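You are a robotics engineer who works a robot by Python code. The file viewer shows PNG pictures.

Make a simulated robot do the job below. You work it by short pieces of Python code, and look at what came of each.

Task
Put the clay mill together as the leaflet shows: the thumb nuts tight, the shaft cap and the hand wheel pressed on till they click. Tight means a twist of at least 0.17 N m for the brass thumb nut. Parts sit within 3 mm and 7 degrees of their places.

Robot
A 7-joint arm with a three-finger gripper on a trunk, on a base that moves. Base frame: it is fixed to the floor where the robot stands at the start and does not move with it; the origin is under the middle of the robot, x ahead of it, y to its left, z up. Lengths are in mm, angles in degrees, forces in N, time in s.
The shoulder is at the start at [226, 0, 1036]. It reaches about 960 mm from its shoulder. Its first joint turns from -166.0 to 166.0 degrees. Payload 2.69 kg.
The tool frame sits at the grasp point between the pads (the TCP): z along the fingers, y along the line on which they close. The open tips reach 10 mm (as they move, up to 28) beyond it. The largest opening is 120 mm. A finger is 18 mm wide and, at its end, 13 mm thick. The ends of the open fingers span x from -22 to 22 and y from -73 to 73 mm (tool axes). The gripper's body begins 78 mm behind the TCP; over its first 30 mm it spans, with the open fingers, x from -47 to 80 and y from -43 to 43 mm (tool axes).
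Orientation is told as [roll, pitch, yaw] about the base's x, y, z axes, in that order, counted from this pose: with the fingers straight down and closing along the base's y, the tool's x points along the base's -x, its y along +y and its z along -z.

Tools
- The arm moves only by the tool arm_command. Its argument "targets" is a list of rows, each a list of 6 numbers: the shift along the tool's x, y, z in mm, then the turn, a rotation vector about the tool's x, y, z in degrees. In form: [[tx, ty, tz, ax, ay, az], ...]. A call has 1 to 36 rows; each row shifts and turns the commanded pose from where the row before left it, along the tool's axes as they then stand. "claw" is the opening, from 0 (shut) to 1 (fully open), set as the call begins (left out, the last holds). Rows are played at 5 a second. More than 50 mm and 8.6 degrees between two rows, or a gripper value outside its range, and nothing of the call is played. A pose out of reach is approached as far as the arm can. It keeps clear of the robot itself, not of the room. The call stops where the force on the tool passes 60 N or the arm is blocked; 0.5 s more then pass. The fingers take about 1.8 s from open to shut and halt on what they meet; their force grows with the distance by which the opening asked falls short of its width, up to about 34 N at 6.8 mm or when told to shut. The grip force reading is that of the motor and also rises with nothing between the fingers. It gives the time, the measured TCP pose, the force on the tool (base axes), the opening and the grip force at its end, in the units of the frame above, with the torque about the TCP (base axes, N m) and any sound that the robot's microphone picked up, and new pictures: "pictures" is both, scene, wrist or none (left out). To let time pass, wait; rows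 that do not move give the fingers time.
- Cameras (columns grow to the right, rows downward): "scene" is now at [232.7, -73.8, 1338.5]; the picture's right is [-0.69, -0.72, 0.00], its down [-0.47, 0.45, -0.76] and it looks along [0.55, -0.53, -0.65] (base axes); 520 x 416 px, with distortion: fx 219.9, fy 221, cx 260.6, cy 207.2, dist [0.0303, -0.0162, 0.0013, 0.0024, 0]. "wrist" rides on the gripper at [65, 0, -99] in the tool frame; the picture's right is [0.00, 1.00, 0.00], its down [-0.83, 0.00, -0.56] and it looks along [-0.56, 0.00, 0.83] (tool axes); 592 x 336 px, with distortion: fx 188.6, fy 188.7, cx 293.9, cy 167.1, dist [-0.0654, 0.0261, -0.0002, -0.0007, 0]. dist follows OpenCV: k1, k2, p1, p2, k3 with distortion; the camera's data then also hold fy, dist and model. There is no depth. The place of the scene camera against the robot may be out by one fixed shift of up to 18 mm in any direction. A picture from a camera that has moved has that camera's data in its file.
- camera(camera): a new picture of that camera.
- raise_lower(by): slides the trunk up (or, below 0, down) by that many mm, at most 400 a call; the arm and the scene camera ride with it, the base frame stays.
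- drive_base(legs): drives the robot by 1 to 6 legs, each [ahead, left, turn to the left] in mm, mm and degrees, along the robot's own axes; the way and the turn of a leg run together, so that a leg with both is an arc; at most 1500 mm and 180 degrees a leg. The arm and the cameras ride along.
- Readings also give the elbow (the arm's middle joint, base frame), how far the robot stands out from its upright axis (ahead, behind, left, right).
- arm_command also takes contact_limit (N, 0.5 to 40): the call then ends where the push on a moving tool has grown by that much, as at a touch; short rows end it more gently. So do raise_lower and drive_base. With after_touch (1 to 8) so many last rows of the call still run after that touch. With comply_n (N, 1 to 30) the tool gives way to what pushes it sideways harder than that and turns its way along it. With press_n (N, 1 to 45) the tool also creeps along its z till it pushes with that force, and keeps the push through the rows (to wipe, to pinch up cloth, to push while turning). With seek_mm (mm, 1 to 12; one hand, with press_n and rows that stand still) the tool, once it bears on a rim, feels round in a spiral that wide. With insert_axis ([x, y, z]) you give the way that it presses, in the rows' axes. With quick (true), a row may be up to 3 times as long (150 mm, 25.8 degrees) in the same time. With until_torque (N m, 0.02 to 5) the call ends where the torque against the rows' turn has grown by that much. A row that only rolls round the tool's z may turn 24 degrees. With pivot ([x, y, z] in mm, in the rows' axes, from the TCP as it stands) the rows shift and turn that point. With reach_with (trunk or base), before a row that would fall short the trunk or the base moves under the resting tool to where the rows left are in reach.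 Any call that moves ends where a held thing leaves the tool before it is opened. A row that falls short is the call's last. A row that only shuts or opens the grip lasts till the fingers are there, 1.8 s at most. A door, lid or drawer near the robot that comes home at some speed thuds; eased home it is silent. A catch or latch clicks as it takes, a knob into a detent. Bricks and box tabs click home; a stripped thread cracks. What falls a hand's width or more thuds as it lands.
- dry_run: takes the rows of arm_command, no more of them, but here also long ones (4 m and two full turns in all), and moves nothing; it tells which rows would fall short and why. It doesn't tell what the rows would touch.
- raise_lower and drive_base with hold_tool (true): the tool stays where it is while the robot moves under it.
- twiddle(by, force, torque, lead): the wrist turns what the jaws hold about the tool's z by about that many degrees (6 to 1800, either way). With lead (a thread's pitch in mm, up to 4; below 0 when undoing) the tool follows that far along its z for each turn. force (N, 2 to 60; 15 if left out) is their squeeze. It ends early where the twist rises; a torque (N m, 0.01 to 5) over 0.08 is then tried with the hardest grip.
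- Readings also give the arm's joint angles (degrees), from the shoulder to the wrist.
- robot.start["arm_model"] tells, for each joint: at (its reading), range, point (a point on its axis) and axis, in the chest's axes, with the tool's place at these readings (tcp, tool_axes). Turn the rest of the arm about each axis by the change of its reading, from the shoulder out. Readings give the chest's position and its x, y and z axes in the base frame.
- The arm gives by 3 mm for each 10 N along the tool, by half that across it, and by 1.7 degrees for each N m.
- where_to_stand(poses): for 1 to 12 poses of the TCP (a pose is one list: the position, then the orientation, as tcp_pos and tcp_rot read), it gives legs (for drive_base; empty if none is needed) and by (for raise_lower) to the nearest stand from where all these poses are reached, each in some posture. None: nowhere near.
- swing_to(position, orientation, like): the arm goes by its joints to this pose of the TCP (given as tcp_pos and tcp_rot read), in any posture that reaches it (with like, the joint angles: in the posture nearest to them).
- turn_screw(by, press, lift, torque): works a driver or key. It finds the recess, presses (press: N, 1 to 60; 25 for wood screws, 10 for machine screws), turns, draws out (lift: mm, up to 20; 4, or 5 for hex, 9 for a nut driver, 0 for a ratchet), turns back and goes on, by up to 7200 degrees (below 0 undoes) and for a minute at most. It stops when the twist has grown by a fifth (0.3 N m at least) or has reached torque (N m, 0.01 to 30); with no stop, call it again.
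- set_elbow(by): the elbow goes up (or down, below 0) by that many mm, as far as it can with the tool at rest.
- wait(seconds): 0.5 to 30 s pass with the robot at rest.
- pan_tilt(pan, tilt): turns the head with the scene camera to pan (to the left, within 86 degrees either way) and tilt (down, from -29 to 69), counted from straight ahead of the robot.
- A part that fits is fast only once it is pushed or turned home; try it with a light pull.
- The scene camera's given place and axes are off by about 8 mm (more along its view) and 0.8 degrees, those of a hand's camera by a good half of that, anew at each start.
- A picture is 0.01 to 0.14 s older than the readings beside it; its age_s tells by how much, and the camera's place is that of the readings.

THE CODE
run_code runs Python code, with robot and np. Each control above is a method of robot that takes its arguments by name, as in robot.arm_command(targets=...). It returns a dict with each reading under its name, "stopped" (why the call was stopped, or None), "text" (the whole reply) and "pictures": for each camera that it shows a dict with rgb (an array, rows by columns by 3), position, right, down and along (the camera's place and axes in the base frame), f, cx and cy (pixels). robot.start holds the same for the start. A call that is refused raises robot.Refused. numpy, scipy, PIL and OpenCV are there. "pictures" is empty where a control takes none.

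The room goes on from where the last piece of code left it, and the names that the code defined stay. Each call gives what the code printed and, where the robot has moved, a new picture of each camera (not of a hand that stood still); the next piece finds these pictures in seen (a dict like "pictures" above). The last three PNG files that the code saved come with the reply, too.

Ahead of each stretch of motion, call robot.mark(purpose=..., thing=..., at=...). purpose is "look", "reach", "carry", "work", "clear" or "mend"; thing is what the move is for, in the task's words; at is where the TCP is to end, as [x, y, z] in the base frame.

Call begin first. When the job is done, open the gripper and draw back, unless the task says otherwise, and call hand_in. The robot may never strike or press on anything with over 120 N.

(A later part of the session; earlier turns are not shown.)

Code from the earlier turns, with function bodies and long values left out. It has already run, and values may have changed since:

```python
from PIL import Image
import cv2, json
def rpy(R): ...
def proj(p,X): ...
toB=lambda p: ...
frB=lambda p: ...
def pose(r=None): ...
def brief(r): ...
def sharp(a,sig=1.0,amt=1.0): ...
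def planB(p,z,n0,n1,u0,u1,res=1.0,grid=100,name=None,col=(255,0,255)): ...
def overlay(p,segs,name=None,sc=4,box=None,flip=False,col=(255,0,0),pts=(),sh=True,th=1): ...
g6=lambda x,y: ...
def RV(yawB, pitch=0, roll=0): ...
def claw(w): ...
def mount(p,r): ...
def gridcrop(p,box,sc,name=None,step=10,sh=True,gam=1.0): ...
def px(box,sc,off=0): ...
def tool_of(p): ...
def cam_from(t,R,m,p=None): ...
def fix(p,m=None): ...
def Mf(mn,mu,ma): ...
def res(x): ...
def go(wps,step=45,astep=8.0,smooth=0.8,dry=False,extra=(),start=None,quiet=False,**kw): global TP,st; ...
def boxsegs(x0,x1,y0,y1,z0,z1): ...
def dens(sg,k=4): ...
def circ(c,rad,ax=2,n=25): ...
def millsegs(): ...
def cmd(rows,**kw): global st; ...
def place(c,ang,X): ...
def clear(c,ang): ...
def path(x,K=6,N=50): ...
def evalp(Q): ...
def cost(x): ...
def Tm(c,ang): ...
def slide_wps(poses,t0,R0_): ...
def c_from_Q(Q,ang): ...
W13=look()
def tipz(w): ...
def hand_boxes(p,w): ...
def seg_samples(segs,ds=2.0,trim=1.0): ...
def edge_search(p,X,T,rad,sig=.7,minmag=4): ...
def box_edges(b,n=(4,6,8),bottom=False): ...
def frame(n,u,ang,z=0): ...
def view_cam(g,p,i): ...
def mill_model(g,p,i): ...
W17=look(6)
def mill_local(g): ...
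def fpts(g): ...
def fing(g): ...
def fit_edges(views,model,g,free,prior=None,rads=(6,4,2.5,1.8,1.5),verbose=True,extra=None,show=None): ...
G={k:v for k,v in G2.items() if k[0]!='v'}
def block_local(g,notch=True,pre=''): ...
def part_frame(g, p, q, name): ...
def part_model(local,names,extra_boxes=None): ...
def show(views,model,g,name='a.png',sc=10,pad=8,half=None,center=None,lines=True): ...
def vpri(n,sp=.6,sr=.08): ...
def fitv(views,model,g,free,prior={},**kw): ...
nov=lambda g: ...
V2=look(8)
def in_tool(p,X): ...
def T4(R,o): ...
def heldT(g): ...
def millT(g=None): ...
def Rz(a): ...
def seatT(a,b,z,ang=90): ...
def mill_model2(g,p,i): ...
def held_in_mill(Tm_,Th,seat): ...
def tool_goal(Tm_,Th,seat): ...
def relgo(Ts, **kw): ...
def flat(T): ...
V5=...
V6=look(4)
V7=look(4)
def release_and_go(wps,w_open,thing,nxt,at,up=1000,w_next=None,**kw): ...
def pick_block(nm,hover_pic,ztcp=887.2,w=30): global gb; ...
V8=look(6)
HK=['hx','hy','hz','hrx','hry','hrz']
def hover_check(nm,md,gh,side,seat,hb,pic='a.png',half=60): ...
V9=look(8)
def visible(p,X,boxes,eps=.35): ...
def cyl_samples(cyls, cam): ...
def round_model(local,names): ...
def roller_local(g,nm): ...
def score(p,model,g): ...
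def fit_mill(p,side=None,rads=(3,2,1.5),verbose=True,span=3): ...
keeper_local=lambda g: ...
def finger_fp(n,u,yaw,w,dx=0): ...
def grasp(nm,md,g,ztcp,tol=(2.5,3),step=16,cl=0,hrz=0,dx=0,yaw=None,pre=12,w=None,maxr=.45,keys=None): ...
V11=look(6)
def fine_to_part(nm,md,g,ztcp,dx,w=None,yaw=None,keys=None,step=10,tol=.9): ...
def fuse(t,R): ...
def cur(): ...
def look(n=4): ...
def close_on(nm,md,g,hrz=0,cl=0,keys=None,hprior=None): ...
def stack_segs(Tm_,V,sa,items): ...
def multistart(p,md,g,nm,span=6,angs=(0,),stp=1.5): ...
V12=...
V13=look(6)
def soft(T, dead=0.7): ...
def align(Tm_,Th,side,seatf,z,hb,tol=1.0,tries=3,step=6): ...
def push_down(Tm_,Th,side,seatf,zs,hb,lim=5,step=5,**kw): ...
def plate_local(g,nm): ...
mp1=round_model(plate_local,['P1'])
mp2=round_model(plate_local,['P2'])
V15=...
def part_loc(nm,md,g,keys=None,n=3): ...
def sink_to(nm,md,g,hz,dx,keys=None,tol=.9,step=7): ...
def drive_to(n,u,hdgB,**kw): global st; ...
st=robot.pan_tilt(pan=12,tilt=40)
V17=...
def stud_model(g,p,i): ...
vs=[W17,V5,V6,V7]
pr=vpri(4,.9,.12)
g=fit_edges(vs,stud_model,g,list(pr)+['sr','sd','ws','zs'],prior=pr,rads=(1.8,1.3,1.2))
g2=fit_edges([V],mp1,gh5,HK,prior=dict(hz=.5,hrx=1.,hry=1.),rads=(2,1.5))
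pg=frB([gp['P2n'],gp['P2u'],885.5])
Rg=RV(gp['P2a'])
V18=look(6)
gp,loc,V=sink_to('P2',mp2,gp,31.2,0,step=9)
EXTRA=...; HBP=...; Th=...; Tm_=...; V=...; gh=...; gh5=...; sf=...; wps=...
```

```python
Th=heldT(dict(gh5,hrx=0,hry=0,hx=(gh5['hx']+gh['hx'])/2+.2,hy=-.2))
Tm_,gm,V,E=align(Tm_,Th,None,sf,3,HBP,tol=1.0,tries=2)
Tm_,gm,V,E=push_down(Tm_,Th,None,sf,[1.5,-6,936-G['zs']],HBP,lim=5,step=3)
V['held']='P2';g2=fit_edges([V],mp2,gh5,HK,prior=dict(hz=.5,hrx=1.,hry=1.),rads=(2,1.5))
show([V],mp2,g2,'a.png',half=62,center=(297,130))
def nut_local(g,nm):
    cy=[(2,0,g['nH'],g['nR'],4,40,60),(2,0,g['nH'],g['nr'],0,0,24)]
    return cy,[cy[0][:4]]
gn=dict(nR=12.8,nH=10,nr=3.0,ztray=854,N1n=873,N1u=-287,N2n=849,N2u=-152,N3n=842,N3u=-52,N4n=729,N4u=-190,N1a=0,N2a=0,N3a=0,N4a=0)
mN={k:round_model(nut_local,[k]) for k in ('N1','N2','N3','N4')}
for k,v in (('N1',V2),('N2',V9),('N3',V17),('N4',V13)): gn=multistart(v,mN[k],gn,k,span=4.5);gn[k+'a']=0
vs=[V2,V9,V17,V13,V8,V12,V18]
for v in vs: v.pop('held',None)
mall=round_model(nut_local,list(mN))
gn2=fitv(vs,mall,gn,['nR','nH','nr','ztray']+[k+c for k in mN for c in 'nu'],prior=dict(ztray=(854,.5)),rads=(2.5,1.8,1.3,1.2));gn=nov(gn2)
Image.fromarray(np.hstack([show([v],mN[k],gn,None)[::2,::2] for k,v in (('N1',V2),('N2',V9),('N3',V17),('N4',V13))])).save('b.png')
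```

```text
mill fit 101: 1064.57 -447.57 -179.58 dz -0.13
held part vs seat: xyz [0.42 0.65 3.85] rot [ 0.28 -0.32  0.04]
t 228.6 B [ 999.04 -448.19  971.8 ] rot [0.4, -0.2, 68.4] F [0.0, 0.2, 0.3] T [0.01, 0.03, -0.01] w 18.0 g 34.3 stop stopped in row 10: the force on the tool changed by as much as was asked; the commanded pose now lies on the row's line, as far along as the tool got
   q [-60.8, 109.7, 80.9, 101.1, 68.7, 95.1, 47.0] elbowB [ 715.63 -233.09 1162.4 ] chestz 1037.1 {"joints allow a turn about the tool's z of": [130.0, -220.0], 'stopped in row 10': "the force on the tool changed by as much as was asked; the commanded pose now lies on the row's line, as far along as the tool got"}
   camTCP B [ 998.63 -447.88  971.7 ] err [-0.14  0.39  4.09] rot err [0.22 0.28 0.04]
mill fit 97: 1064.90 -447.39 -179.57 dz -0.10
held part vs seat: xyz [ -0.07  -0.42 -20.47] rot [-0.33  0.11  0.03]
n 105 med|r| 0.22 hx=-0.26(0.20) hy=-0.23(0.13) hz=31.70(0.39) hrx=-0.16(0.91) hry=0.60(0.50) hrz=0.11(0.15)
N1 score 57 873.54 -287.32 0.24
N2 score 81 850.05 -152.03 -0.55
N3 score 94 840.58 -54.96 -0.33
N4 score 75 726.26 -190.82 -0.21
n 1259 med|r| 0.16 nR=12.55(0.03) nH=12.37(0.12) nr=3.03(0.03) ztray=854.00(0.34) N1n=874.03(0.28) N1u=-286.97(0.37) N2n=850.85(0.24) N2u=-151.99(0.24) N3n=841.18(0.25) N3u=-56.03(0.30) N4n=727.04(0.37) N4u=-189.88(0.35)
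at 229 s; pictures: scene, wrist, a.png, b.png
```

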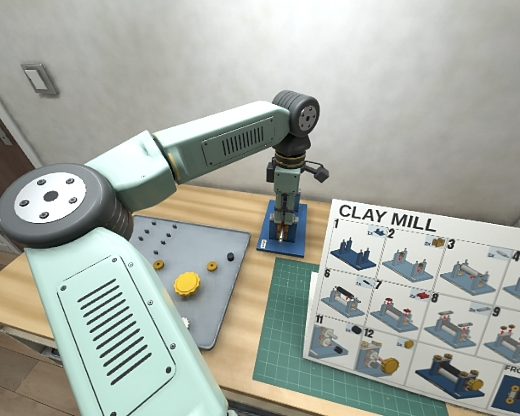

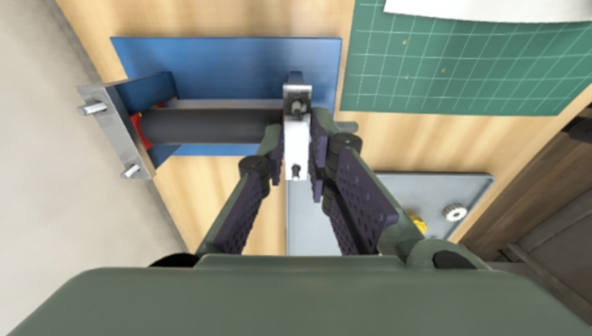

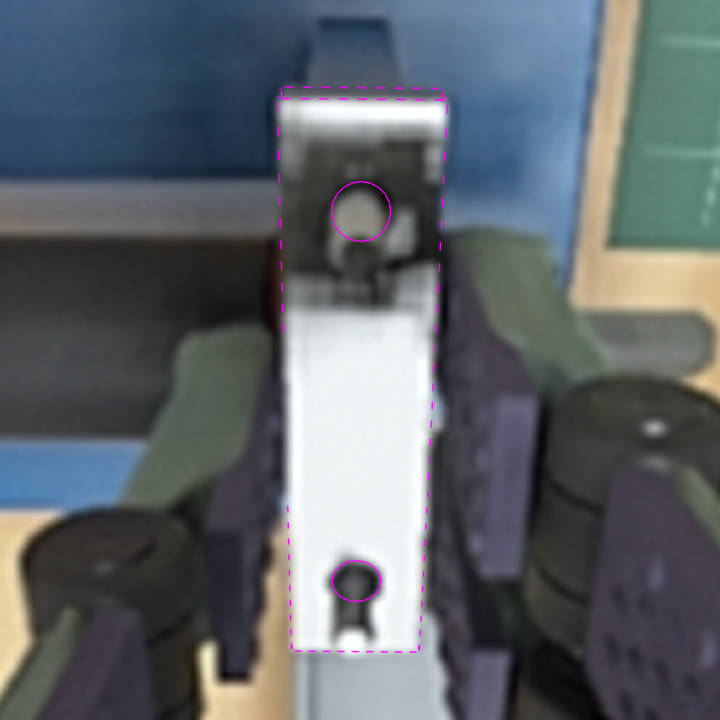

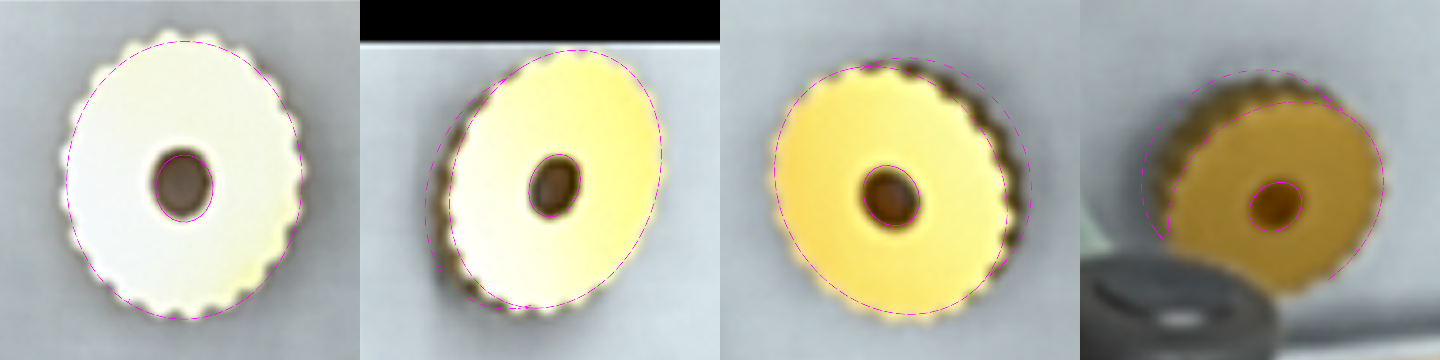

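```python
def zoom(p,X,half,S=480,gam=.85):
    c=proj(p,X);k=S/(2*half);A_=np.array([[k,0,(-(c[0]-half)+.5)*k-.5],[0,k,(-(c[1]-half)+.5)*k-.5]])
    return cv2.warpAffine((255*(sharp(p['rgb'])/255.)**gam).astype(np.uint8),A_,(S,S),flags=cv2.INTER_CUBIC)
P=lambda k,z=860:frB([gn[k+'n'],gn[k+'u'],z])
Image.fromarray(np.hstack([zoom(V2,P('N2'),50),zoom(V11,P('N2'),35),zoom(V15,P('N4'),45)])).save('b.png')
M=Mf(G['mn'],G['mu'],G['ma'])
Image.fromarray(np.hstack([zoom(V7,Mf(1065.5,-448,-179.8)([-G['D'],25,950]),28),zoom(V7,Mf(1065.5,-448,-179.8)([G['D'],-25,950]),35),zoom(W13,Mf(1082.5,-583,-118.5)([G['D'],-25,950]),40)])).save('c.png')
```

```text
at 229 s; pictures: b.png, c.png
```

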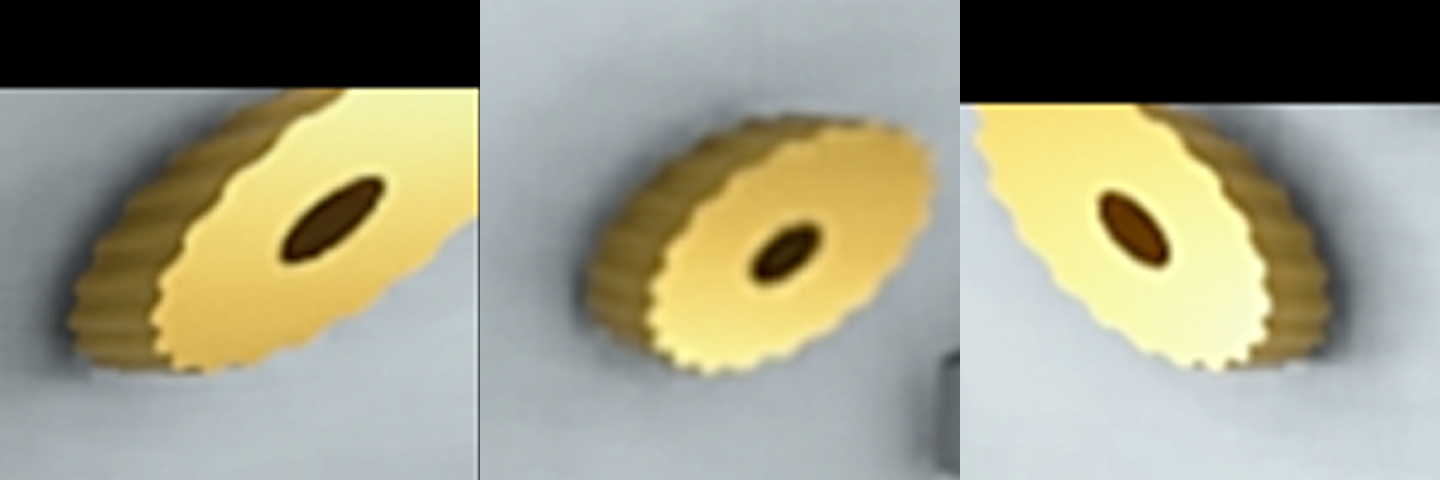

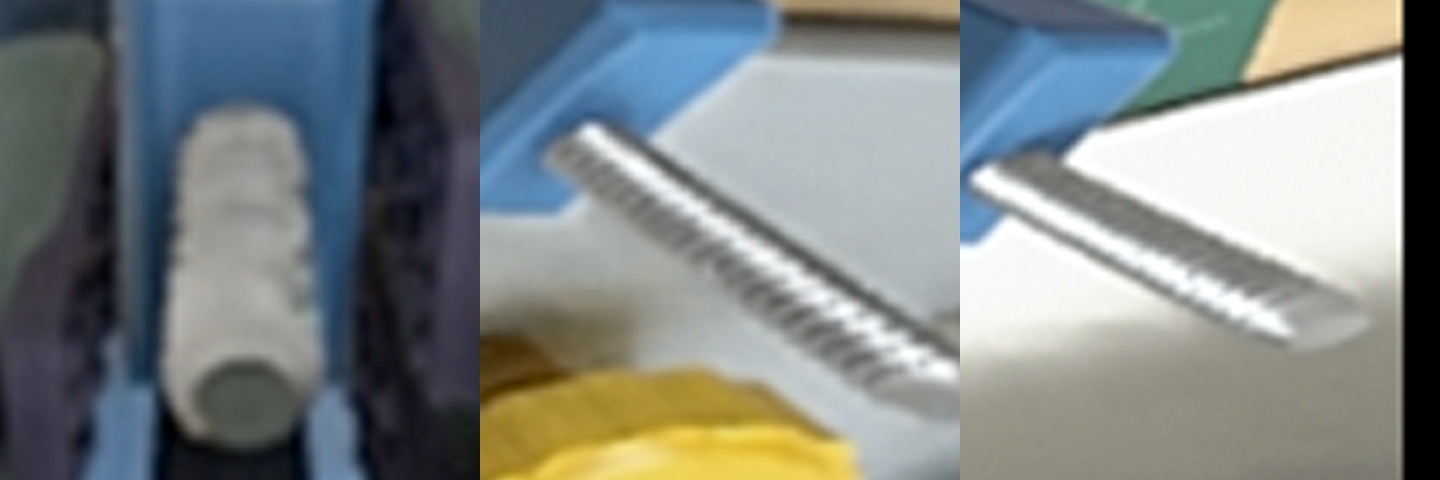

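```python
pg=frB([gn['N1n'],gn['N1u'],887]);Rg=RV(62)
wps=[(frB([930,-350,1000]),RV(76)),(pg+[0,0,65],Rg),(pg+[0,0,30],Rg)]
r=release_and_go(wps,26,"top plate","thumb nut",pg,up=1000,w_next=33)
V19=look(6)
gn=multistart(V19,mN['N1'],gn,'N1',span=3);gn['N1a']=62
overlay(V19,[frB(np.c_[f,np.full(5,z)]) for z in (858,885) for f in finger_fp(gn['N1n'],gn['N1u'],62,33)],'a.png',5,(200,30,480,200))
show([V19],mN['N1'],gn,'b.png');
```

```text
t 231.4 B [ 873.7  -288.52  915.2 ] rot [-0.2, -0.2, 40.0] F [-0.5, -0.2, -0.4] T [0.0, 0.04, 0.02] w 33.2 g 0.1 stop None
   q [-92.3, 100.0, 78.4, 118.0, 75.8, 95.1, 90.8] elbowB [ 539.24 -153.15 1110.  ] chestz 1037.9 {"joints allow a turn about the tool's z of": [80.0, -110.0]}
   camTCP B [ 874.3  -288.13  916.17] err [ 0.27 -1.16 -0.83] rot err [-0.06 -0.18 -0.17]
N1 score 85 874.45 -286.36 0.29
at 231 s; pictures: scene, wrist, a.png, b.png
```

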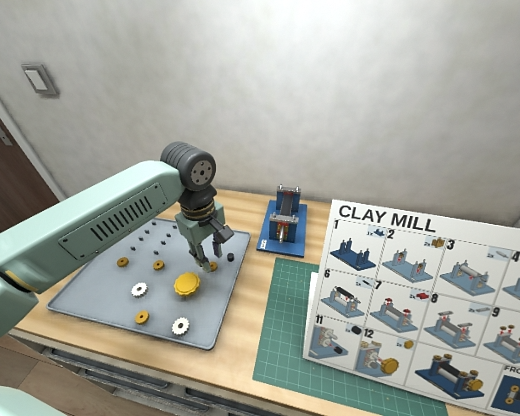

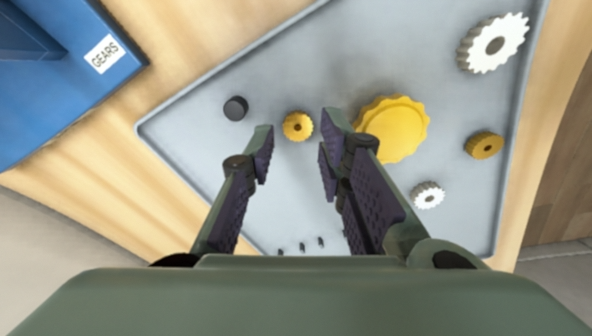

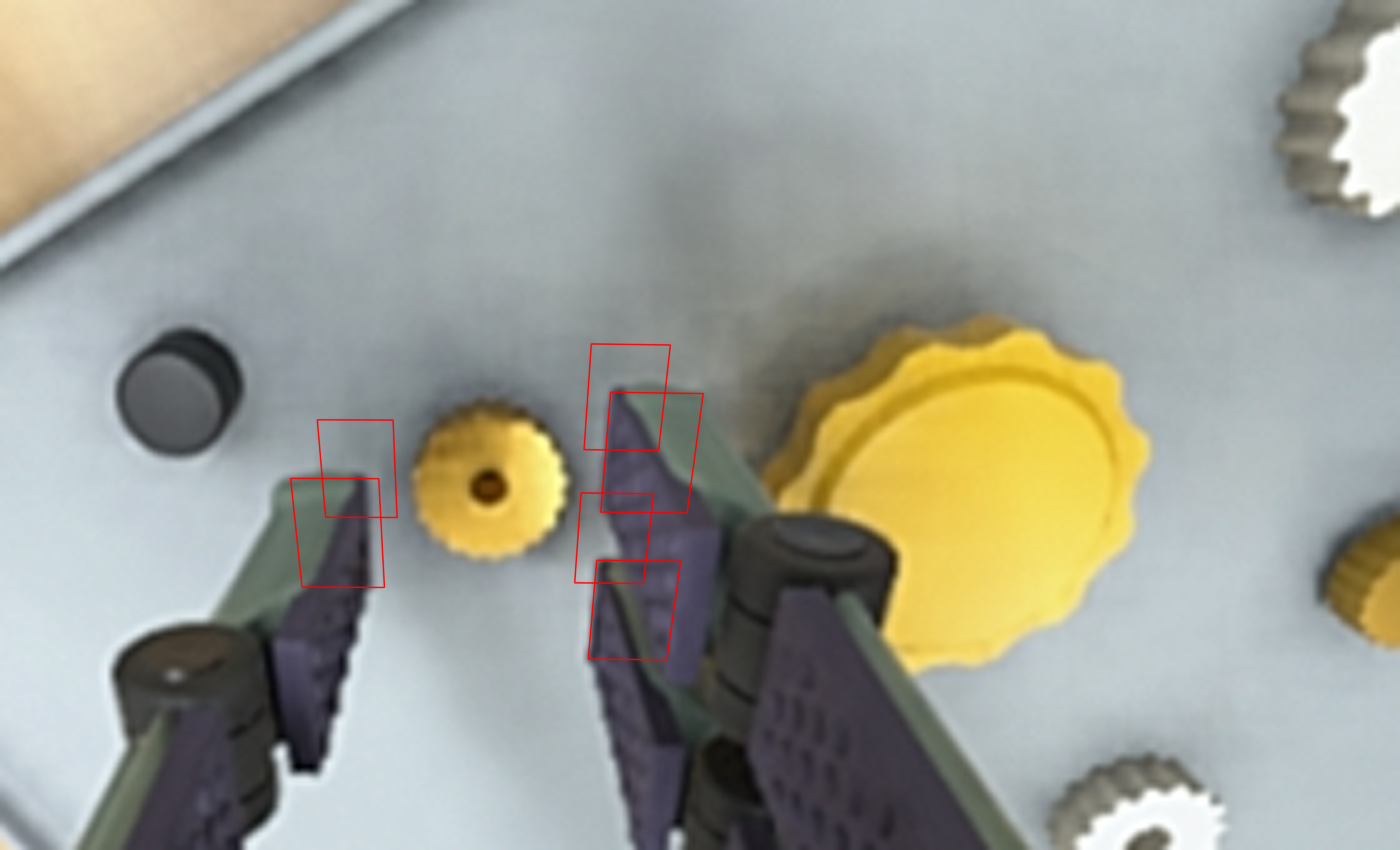

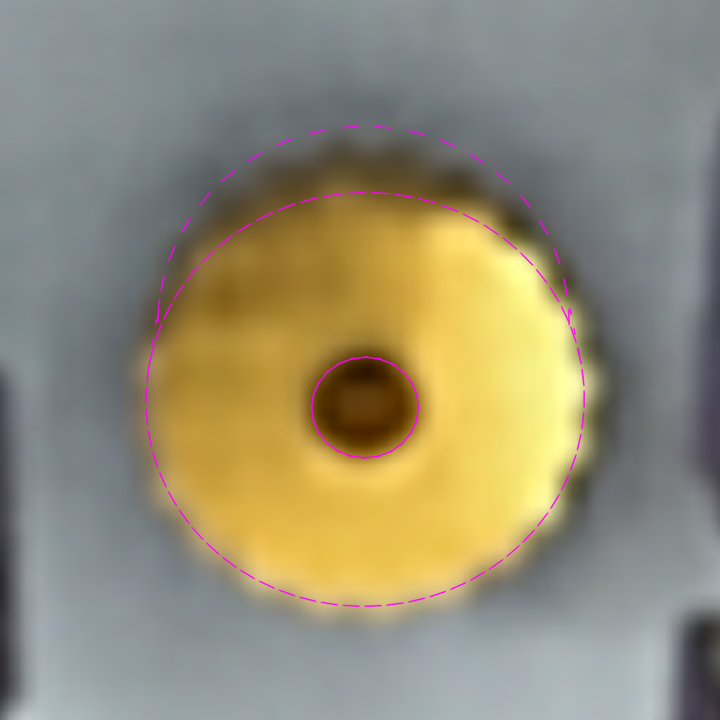

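```python
def nut_local(g,nm):
    cy=[(2,g['nH0'],g['nH'],g['nR'],4,30,60),(2,0,g['nH'],g['nr'],0,0,40)]
    return cy,[cy[0][:4]]
gn.update(nH0=3.5,nR=12.75)
mN={k:round_model(nut_local,[k]) for k in ('N1','N2','N3','N4')}
NP=dict(hz=.4,hrx=.5,hry=.5,hrz=.01)
def fetch_nut(nm,sa,sb,yawp,via):
    global gn,gh,gh5,Tm_,sf,HBN,V,E
    keys=[nm+'n',nm+'u']
    gn,loc,V=sink_to(nm,mN[nm],gn,31.8,0,keys=keys,step=9)
    assert abs(loc[0])<2.5 and abs(loc[1])<3 and gn['_r']<.5 and not st['stopped']
    gh,Vb=close_on(nm,mN[nm],gn,keys=keys,hprior=NP)
    show([Vb],mN[nm],gh,'b.png',half=40)
    Th=heldT(dict(gh,hrx=0,hry=0))
    sf=lambda z:seatT(sa*G['D'],sb*G['ws'],G['zs']+z,yawp)
    ph,Rh=flat(millT()@sf(10)@np.linalg.inv(Th))
    t0,R_=cur()
    robot.mark(purpose="carry",thing="thumb nut",at=list(ph-[0,0,12]))
    wps=[(t0+[0,0,55],R_)]+via+[(ph+[0,0,18],Rh),(ph,Rh)]
    assert abs(st['width']-25.3)<1.5 and go(wps,dry=True)
    go(wps,smooth=.6)
    HBN=[(-13.2+gh['hx'],13.2+gh['hx'],-13.2,13.2,gh['hz']-13,gh['hz'])]
    V=look(6);V['hb']=HBN;Tm_,gm=fit_mill(V)
    V['held']=nm;gh5=fit_edges([V],mN[nm],gh,HK,prior=dict(NP,hz=.3),rads=(2,1.5))
    E=held_in_mill(Tm_,heldT(gh5),sf(0))
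    a=show([V],mill_model2,gm,None,half=70,center=(297,120));b=show([V],mN[nm],gh5,None,half=70,center=(297,120));Image.fromarray(np.hstack([a,b])).save('a.png')
EXTRA+=[(G['D']-9.5,G['D']+9.5,-37.3,37.3,937.5,947.5)]
G.update(mn=1065.1,mu=-447.7)
fetch_nut('N1',1,1,90,[(frB([940,-390,1015]),RV(80))])
```

```text
part in tool [-1.43  0.82 62.17] fit 0.22
t 233.0 B [ 874.07 -287.29  886.  ] rot [-0.2, -0.1, 40.0] F [1.0, 0.6, -0.1] T [-0.02, 0.01, 0.02] w 33.2 g 0.1 stop None
   q [-92.4, 98.1, 81.5, 119.0, 78.9, 93.2, 90.7] elbowB [ 542.08 -153.51 1093.3 ] chestz 1037.9 {"joints allow a turn about the tool's z of": [80.0, -150.0]}
part in tool [ 0.9   0.68 33.33] fit 0.31
t 233.5 B [ 874.49 -287.01  886.4 ] rot [-0.2, -0.2, 40.0] F [0.5, 0.3, -0.8] T [0.01, 0.01, 0.03] w 33.2 g 0.0 stop None
   q [-92.4, 98.0, 81.7, 119.0, 79.1, 93.1, 90.7] elbowB [ 536.67 -152.14 1093.  ] chestz 1037.9 {"joints allow a turn about the tool's z of": [80.0, -150.0]}
part in tool [ 0.82  0.69 32.07] fit 0.28
part in tool [ 0.82  0.69 32.07]
t 234.7 B [ 874.49 -287.01  886.2 ] rot [-0.2, -0.2, 40.0] F [0.4, -0.1, -0.2] T [-0.02, 0.0, -0.05] w 23.4 g 34.0 stop None
   q [-92.4, 98.0, 81.7, 119.0, 79.1, 93.1, 90.7] elbowB [ 536.67 -152.14 1093.  ] chestz 1037.9 {'mean force': [-0.08, 0.12, -0.08], "joints allow a turn about the tool's z of": [80.0, -150.0]}
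n 93 med|r| 0.27 hx=0.21(0.22) hy=-0.57(0.13) hz=32.25(0.37) hrx=-0.05(0.48) hry=-0.20(0.47) hrz=-0.00(0.01)
Traceback (most recent call last):
  File "code91", line 30, in <module>
    fetch_nut('N1',1,1,90,[(frB([940,-390,1015]),RV(80))])
    ~~~~~~~~~^^^^^^^^^^^^^^^^^^^^^^^^^^^^^^^^^^^^^^^^^^^^^
  File "code91", line 21, in fetch_nut
    assert abs(st['width']-25.3)<1.5 and go(wps,dry=True)
           ^^^^^^^^^^^^^^^^^^^^^^^^^^^^^^^^^^^^^^^^^^^^^^
AssertionError
at 235 s; pictures: scene, wrist, b.png
```

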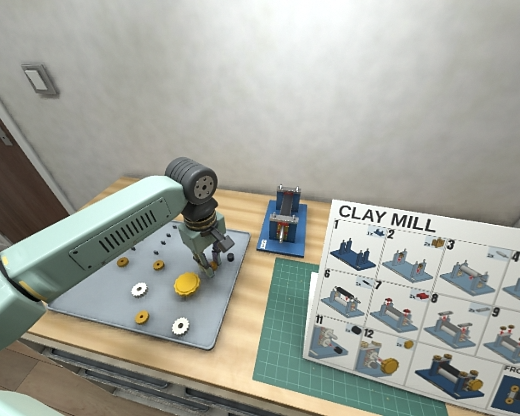

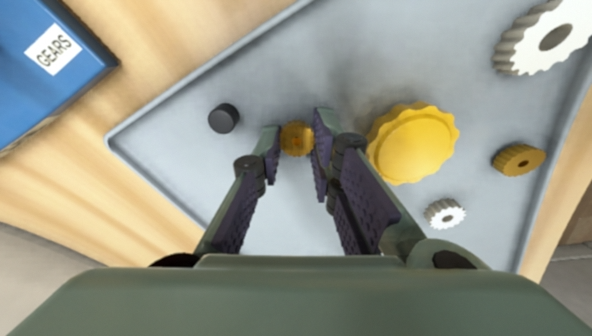

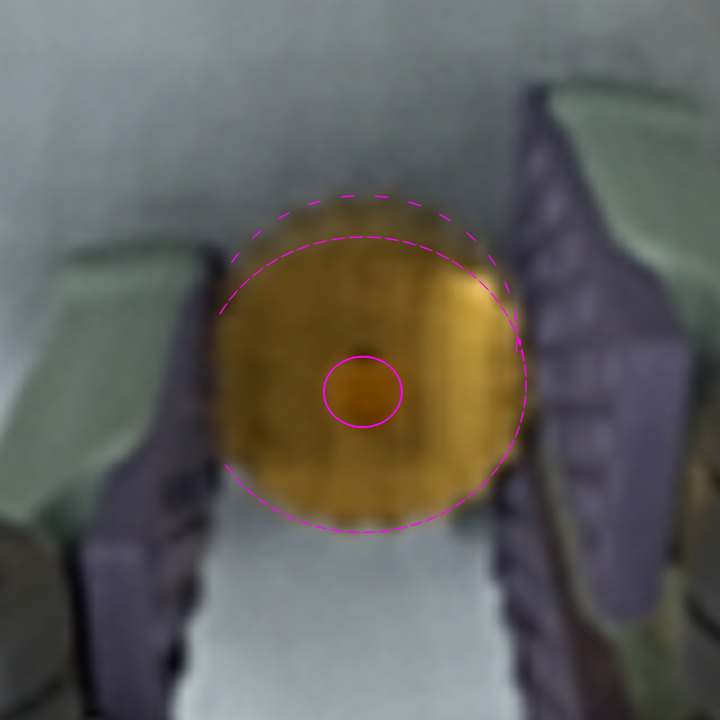

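```python
def grab_nut(nm):
    global gn,gh
    keys=[nm+'n',nm+'u']
    gn,loc,V=sink_to(nm,mN[nm],gn,31.8,0,keys=keys,step=9,tol=1.6)
    assert abs(loc[0])<2.5 and abs(loc[1])<3 and gn['_r']<.5 and not st['stopped']
    gh,Vb=close_on(nm,mN[nm],gn,keys=keys,hprior=NP)
    show([Vb],mN[nm],gh,'b.png',half=40)
def carry_nut(nm,sa,sb,yawp,via):
    global gh5,Tm_,sf,HBN,V,E
    Th=heldT(dict(gh,hrx=0,hry=0))
    sf=lambda z:seatT(sa*G['D'],sb*G['ws'],G['zs']+z,yawp)
    ph,Rh=flat(millT()@sf(10)@np.linalg.inv(Th))
    t0,R_=cur()
    robot.mark(purpose="carry",thing="thumb nut",at=list(ph-[0,0,12]))
    wps=[(t0+[0,0,55],R_)]+via+[(ph+[0,0,18],Rh),(ph,Rh)]
    assert abs(st['width']-24)<2 and go(wps,dry=True)
    go(wps,smooth=.6)
    HBN=[(-13.2+gh['hx'],13.2+gh['hx'],-13.2,13.2,gh['hz']-13,gh['hz'])]
    V=look(6);V['hb']=HBN;Tm_,gm=fit_mill(V)
    V['held']=nm;gh5=fit_edges([V],mN[nm],gh,HK,prior=dict(NP,hz=.3),rads=(2,1.5))
    E=held_in_mill(Tm_,heldT(gh5),sf(0))
    a=show([V],mill_model2,gm,None,half=70,center=(297,120));b=show([V],mN[nm],gh5,None,half=70,center=(297,120));Image.fromarray(np.hstack([a,b])).save('a.png')
carry_nut('N1',1,1,90,[(frB([940,-390,1015]),RV(80))])
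```

```text
7 rows every row is in reach
t 236.6 B [ 998.33 -474.47 1001.  ] rot [0.2, 0.0, 68.4] F [-0.1, -0.3, -0.9] T [0.04, 0.0, 0.02] w 23.4 g 33.5 stop None
   q [-58.1, 112.6, 79.1, 99.2, 65.7, 96.5, 45.1] elbowB [ 725.46 -247.02 1182.6 ] chestz 1037.2 {"joints allow a turn about the tool's z of": [130.0, -220.0]}
   camTCP B [ 999.31 -473.84 1001.76] err [ 0.45 -1.04 -1.09] rot err [0.03 0.19 0.12]
mill fit 90: 1065.12 -447.13 -180.03 dz -0.25
n 86 med|r| 0.17 hx=0.23(0.18) hy=-0.21(0.13) hz=32.28(0.28) hrx=-0.01(0.48) hry=-0.19(0.46) hrz=0.00(0.01)
held part vs seat: xyz [2.08 0.12 8.63] rot [-0.21 -0.19  0.51]
at 237 s; pictures: scene, wrist, a.png
```

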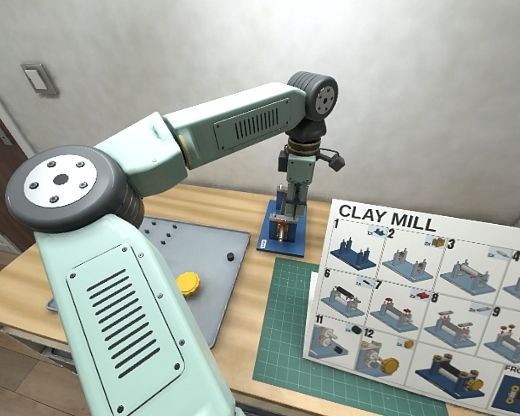

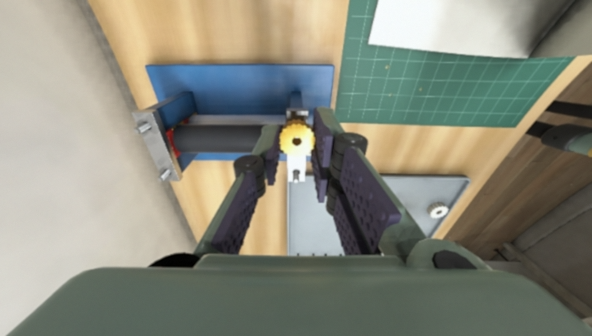

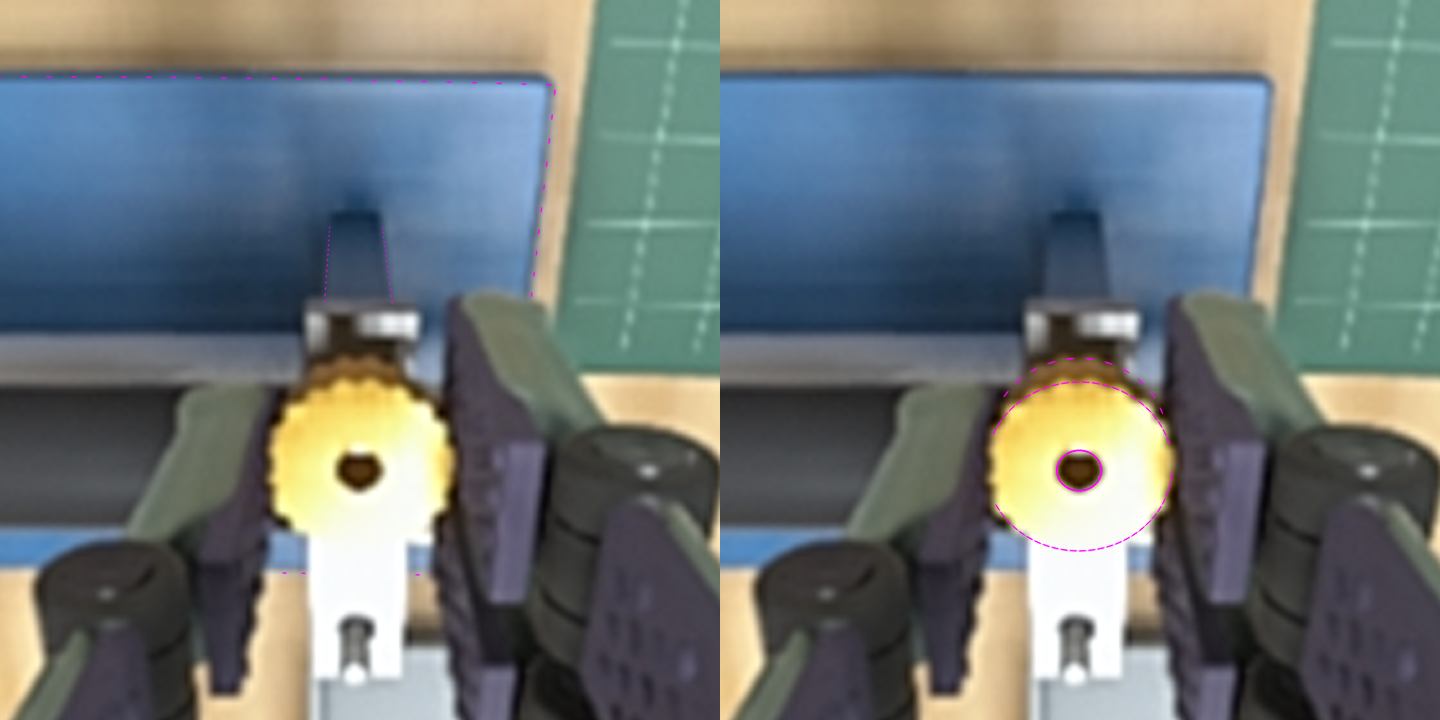

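```python
G.update(zq=939.0,pH=7.5)
STUDS=[(1,1),(1,-1),(-1,1),(-1,-1)]
EXTRA[:]=[b for b in EXTRA if not (len(b)==6 and b[3]==37.3)]
def mill_model2(g,p,i):
    q=view_cam(g,p,i);R,o=frame(g['mn'],g['mu'],g['ma'],g.get('mz',0));e,bx=mill_local(g)
    for sa in (-1,1):
        b=(sa*g['D']-9.1,sa*g['D']+9.1,-37,37,g['zq'],g['zq']+g['pH']);bx.append(b);e+=box_edges(b,(10,24,2),bottom=True)
    X,T=seg_samples(e,trim=1.5)
    if STUDS:
        cy=[(2,g['zq']+g['pH'],g['zs']-.5,2.9,7,0,0,[sa*g['D'],sb*g['ws'],0]) for sa,sb in STUDS]
        cy+=[(2,g['zs']-1,g['zs'],2.2,0,0,10,c[7]) for c in cy]
        X2,T2=cyl_samples(cy,(q['position']-o)@R);X=np.vstack([X,X2]);T=np.vstack([T,T2])
    if g.get('side'):
        m=(np.sign(X[:,0])==g['side'])&(X[:,2]>g['zt']-g.get('topz',25));X,T=X[m],T[m]
    B=[(R,o,b) for b in bx+EXTRA]+hand_boxes(q,p['w'])+[(q['R'],q['t'],b) for b in p.get('hb',[])]
    return q,X@R.T+o,T@R.T,B
Tm_,gm=fit_mill(V)
g=fit_edges([V],mill_model2,gm,['zq','pH'],prior=dict(zq=1.,pH=.3),rads=(1.5,1.2))
show([V],mill_model2,gm,'b.png',half=110,center=(235,125))
Tm_,gm=fit_mill(V,1);E=held_in_mill(Tm_,heldT(gh5),sf(0))
show([V],mill_model2,gm,'a.png',half=50,center=(297,140));
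```

```text
mill fit 226: 1064.70 -447.78 -179.54 dz -1.41
n 305 med|r| 0.24 zq=939.20(0.18) pH=7.35(0.19)
mill fit 226: 1064.63 -447.72 -179.54 dz -1.41
held part vs seat: xyz [0.87 0.39 7.47] rot [-0.21 -0.1   0.01]
at 237 s; pictures: b.png, a.png
```

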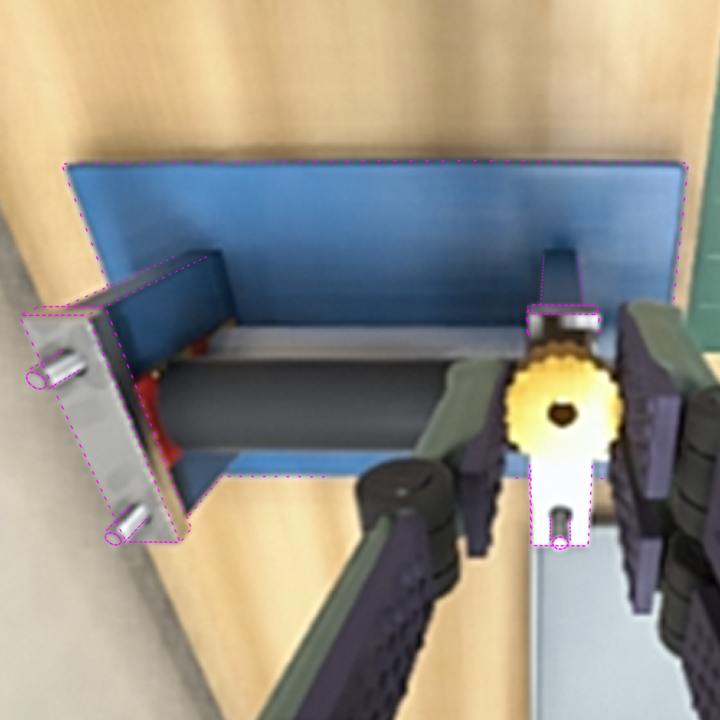

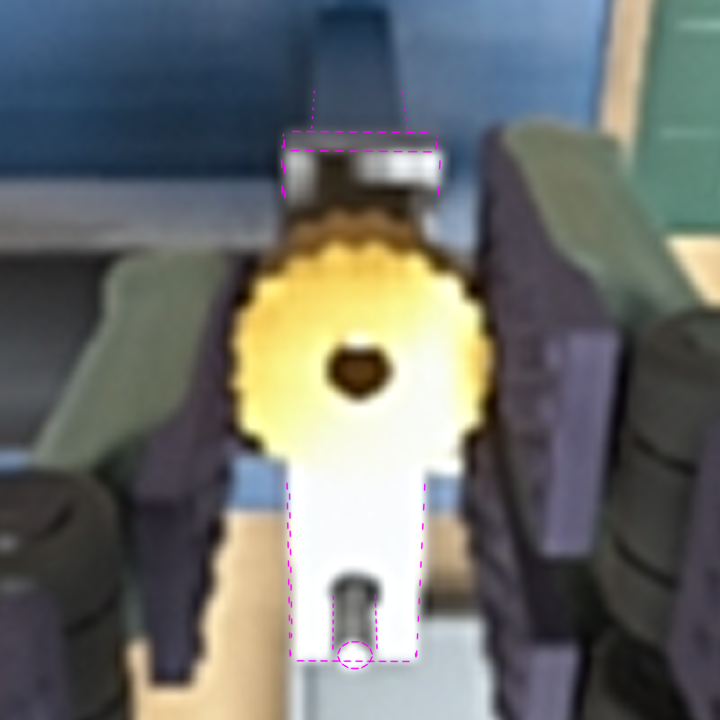

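```python
Th=heldT(dict(gh5,hrx=0,hry=0,hx=gh5['hx']+.15))
Tm_,gm,V,E=align(Tm_,Th,1,sf,2.5,HBN,tol=.9,tries=2)
Tm_,gm,V,E=push_down(Tm_,Th,1,sf,[1,-9],HBN,lim=3,step=1.5)
print(st['text'])
show([V],mill_model2,gm,'a.png',half=50,center=(297,140));
```

```text
mill fit 233: 1064.91 -447.77 -179.63 dz -1.01
held part vs seat: xyz [-0.66  0.93  2.6 ] rot [ 0.21  0.02 -0.12]
mill fit 221: 1065.32 -448.23 -179.62 dz -0.49
held part vs seat: xyz [-0.66  0.24  3.12] rot [0.06 0.   0.23]
t 240.2 B [ 998.49 -472.46  984.2 ] rot [0.0, 0.0, 68.6] F [-0.6, -0.3, 0.3] T [-0.02, 0.01, -0.02] w 23.4 g 33.9 stop None
   q [-58.7, 111.5, 80.2, 100.8, 67.0, 95.0, 44.5] elbowB [ 721.31 -244.49 1174.3 ] chestz 1037.1 {"joints allow a turn about the tool's z of": [130.0, -220.0]}
   camTCP B [ 998.83 -471.87  984.77] err [-0.73  0.99  0.4 ] rot err [ 0.09 -0.07  0.2 ]
mill fit 202: 1064.86 -447.81 -179.62 dz -0.47
held part vs seat: xyz [-0.94 -0.12 -8.59] rot [0.06 0.07 0.2 ]
time_s: 240.2
tcp_pos: [748.8, -812.1, 984.2]
tcp_rot: [0.0, 0.0, 68.6]
contact_force: [-0.6, -0.3, 0.3]
wrist_torque: [-0.02, 0.01, -0.02]
width: 23.4
grip_force: 33.9
joint angles: [-58.7, 111.5, 80.2, 100.8, 67.0, 95.0, 44.5]
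elbow: [577.2, -496.9, 1174.3]
joints allow a turn about the tool's z of: [130.0, -220.0]
trunk travel left (down, up): [-615.0, -1.0]
robot x, y, heading: [81.0, -583.6, -22.1]
stands out: [756.0, 306.0, 341.0, 306.0]
chest position: [197.9, -629.4, 1037.1]
chest axes: [[0.928, -0.3727, -0.0001], [0.3727, 0.928, 0.0001], [0.0001, -0.0001, 1.0]]
head pan, tilt: [12.0, 40.0]
at 240 s; pictures: scene, wrist, a.png
```

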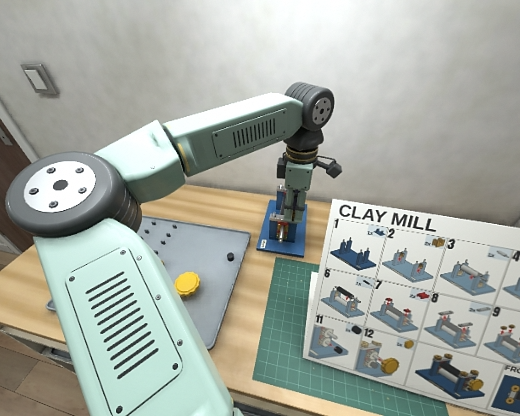

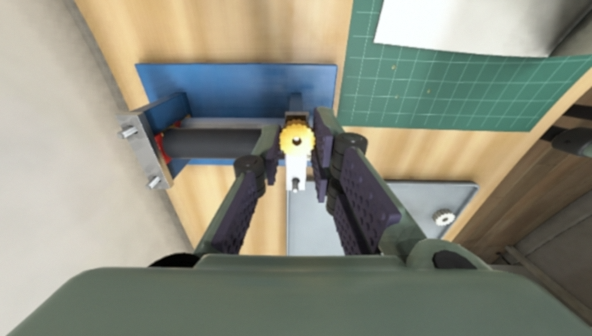

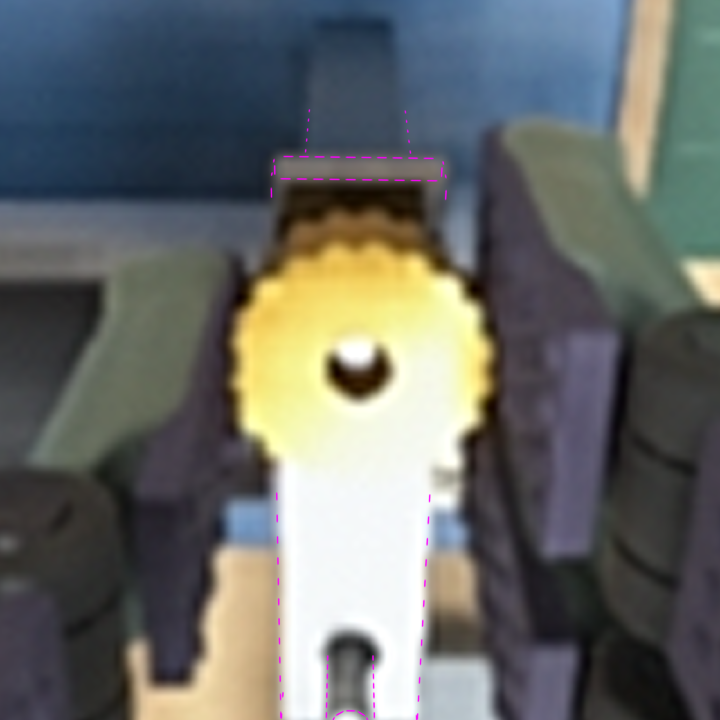

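```python
r=cmd([[.2,0,1,0,0,0]]+[[0,0,1,0,0,0]]*6,contact_limit=3)
V=look(4);V['hb']=HBN;Tm_,gm=fit_mill(V,1);E=held_in_mill(Tm_,Th,sf(0))
print(st['text'][:200])
show([V],mill_model2,gm,'a.png',half=50,center=(297,140));
```

```text
t 241.2 B [ 998.7  -473.24  982.2 ] rot [-0.2, 0.1, 68.6] F [2.7, -0.4, -3.3] T [-0.02, -0.11, 0.02] w 23.4 g 33.9 stop stopped in row 3: the force on the tool changed by as much as was asked; the commanded pose now lies on the row's line, as far along as the tool got
   q [-58.7, 111.5, 80.2, 101.1, 67.2, 94.8, 44.3] elbowB [ 720.44 -245.82 1176.6 ] chestz 1037.1 {"joints allow a turn about the tool's z of": [130.0, -220.0], 'stopped in row 3': "the force on the tool changed by as much as was asked; the commanded pose now lies on the row's line, as far along as the tool got"}
mill fit 202: 1064.20 -447.98 -179.75 dz -0.54
held part vs seat: xyz [-0.68  0.14 -9.52] rot [0.23 0.06 0.3 ]
time_s: 241.2
tcp_pos: [748.7, -812.9, 982.2]
tcp_rot: [-0.2, 0.1, 68.6]
contact_force: [2.7, -0.4, -3.3]
wrist_torque: [-0.02, -0.11, 0.02]
width: 23.4
grip_force: 33.9
joint angles: [-58.7, 111.5, 8
at 241 s; pictures: scene, wrist, a.png
```

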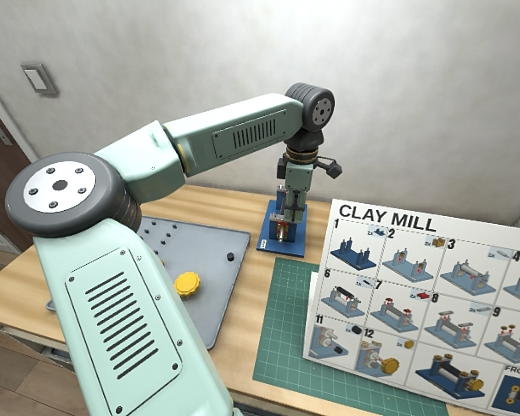

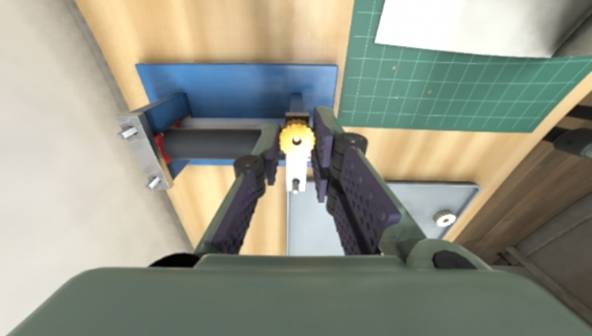

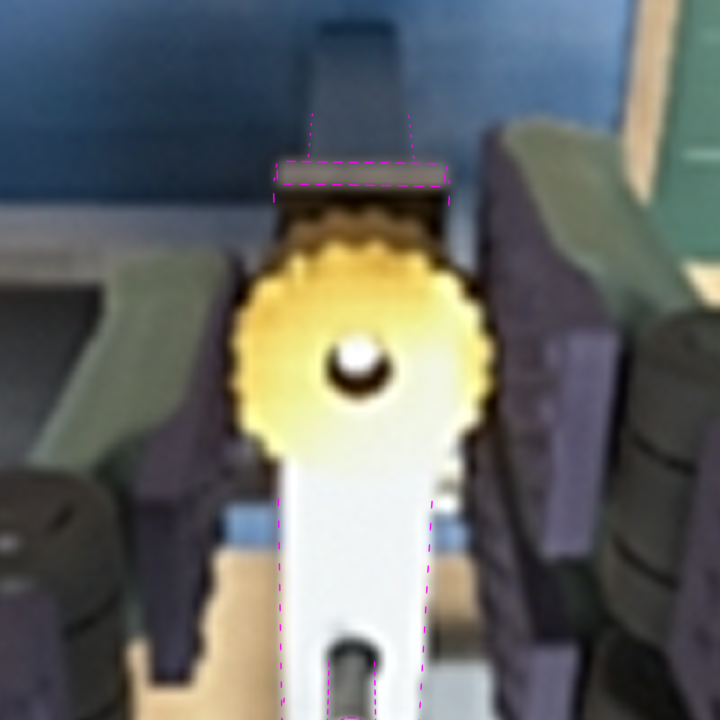

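```python
robot.mark(purpose="work",thing="thumb nut",at=list(TP[0]-[0,0,6]))
t_a=st['time_s']
st=robot.twiddle(by=360,force=15,torque=0.25,lead=1.0);print(st['text']);print('took',st['time_s']-t_a);brief(st)
V=look(4)
Tm_,gm=fit_mill(V)
def nut_on_stud(V,gm,sa,sb,z0=951):
    Mx=Mf(gm['mn'],gm['mu'],gm['ma']);c=toB(Mx([sa*G['D'],sb*G['ws'],0]))
    g=dict(gn,Nxn=c[0],Nxu=c[1],Nxa=0,Nxz=z0);g.update({k:v for k,v in gm.items() if k.startswith('v0_')})
    md=round_model(nut_local,['Nx'])
    best=max(((score(V,md,dict(g,Nxz=z)),z) for z in np.arange(944,953,.5)));g['Nxz']=best[1]
    g=fit_edges([V],md,g,['Nxn','Nxu','Nxz'],prior=dict(Nxn=.15,Nxu=.15),rads=(1.8,1.3),verbose=False)
    q=view_cam(g,V,0);print('nut bottom z %.2f'%g['Nxz'],'in tool',(frB([g['Nxn'],g['Nxu'],g['Nxz']])-q['t'])@q['R'],'fit %.2f'%g['_r']);return g,md
g,md=nut_on_stud(V,gm,1,1);show([V],md,g,'a.png',half=50);
```

```text
time_s: 267.2
tcp_pos: [748.8, -812.1, 983.7]
tcp_rot: [0.4, -0.5, 68.4]
contact_force: [-0.1, -0.6, 0.4]
mean force: [-0.21, 0.03, -0.18]
wrist_torque: [0.01, 0.05, 0.0]
width: 35.6
grip_force: 0.0
joint angles: [-57.6, 109.0, 78.3, 100.4, 69.1, 98.0, 43.6]
elbow: [586.9, -499.2, 1161.0]
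trunk travel left (down, up): [-614.0, -1.0]
robot x, y, heading: [81.0, -583.6, -22.1]
stands out: [758.0, 306.0, 340.0, 306.0]
chest position: [197.9, -629.3, 1037.2]
chest axes: [[0.928, -0.3726, 0.0], [0.3726, 0.928, 0.0], [0.0, 0.0, 1.0]]
head pan, tilt: [12.0, 40.0]
fingers rolled: 360.0
strokes: 4
took 26.0
t 267.2 B [ 998.49 -472.46  983.7 ] rot [0.4, -0.5, 68.4] F [-0.1, -0.6, 0.4] T [0.01, 0.05, 0.0] w 35.6 g 0.0 stop None
   q [-57.6, 109.0, 78.3, 100.4, 69.1, 98.0, 43.6] elbowB [ 731.17 -242.99 1161.  ] chestz 1037.2 {'mean force': [-0.21, 0.03, -0.18], 'fingers rolled': 360.0, 'strokes': 4}
mill fit 225: 1064.93 -447.61 -179.65 dz -0.46
nut bottom z 951.72 in tool [ 0.58 -0.27 33.06] fit 0.33
at 267 s; pictures: scene, wrist, a.png
```

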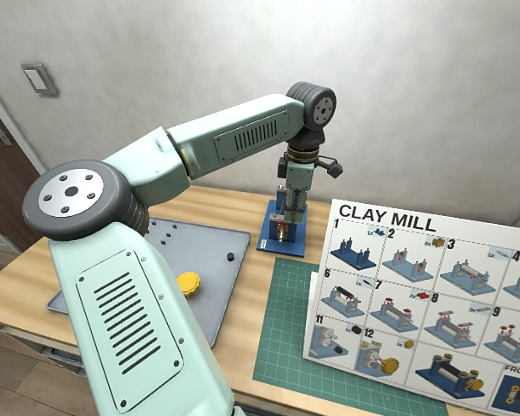

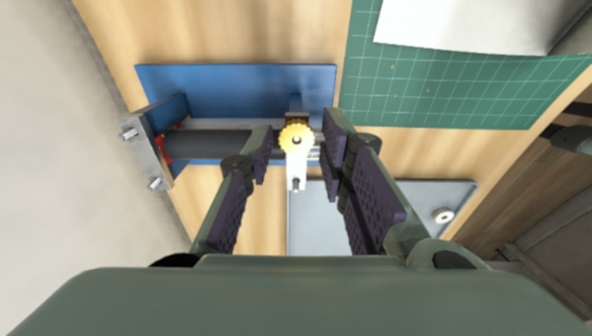

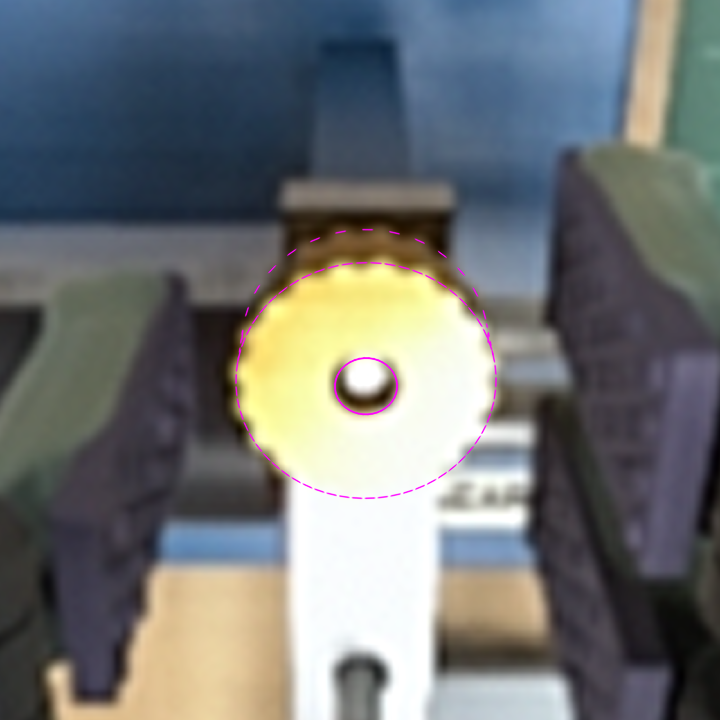

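```python
t,R=cur()
print(toB(t), rpy(R))
robot.mark(purpose="work", thing="thumb nut", at=[float(x) for x in (t-np.array([0,0,4.]))])
r=robot.twiddle(by=1800,force=15,torque=0.25,lead=1.0)
print(r['text'])
st=r
```

```text
[ 999.17 -472.47  985.25] [ 0.29 -0.41 68.34]
time_s: 331.6
tcp_pos: [748.9, -812.4, 987.1]
tcp_rot: [0.3, 0.5, -41.9]
contact_force: [0.4, -0.3, 1.0]
mean force: [-0.04, -0.25, -0.28]
wrist_torque: [0.02, 0.02, 0.0]
width: 35.6
grip_force: 0.1
joint angles: [-54.5, 99.2, 70.0, 100.0, 76.9, 108.4, 150.8]
elbow: [606.0, -505.6, 1104.5]
trunk travel left (down, up): [-613.0, 0.0]
robot x, y, heading: [81.0, -583.6, -22.1]
stands out: [758.0, 306.0, 338.0, 306.0]
chest position: [198.6, -630.4, 1035.4]
chest axes: [[0.928, -0.3726, 0.0], [0.3726, 0.928, 0.0], [0.0, 0.0, 1.0]]
head pan, tilt: [12.0, 40.0]
fingers rolled: 1010.0
strokes: 7
at 332 s; pictures: scene, wrist
```

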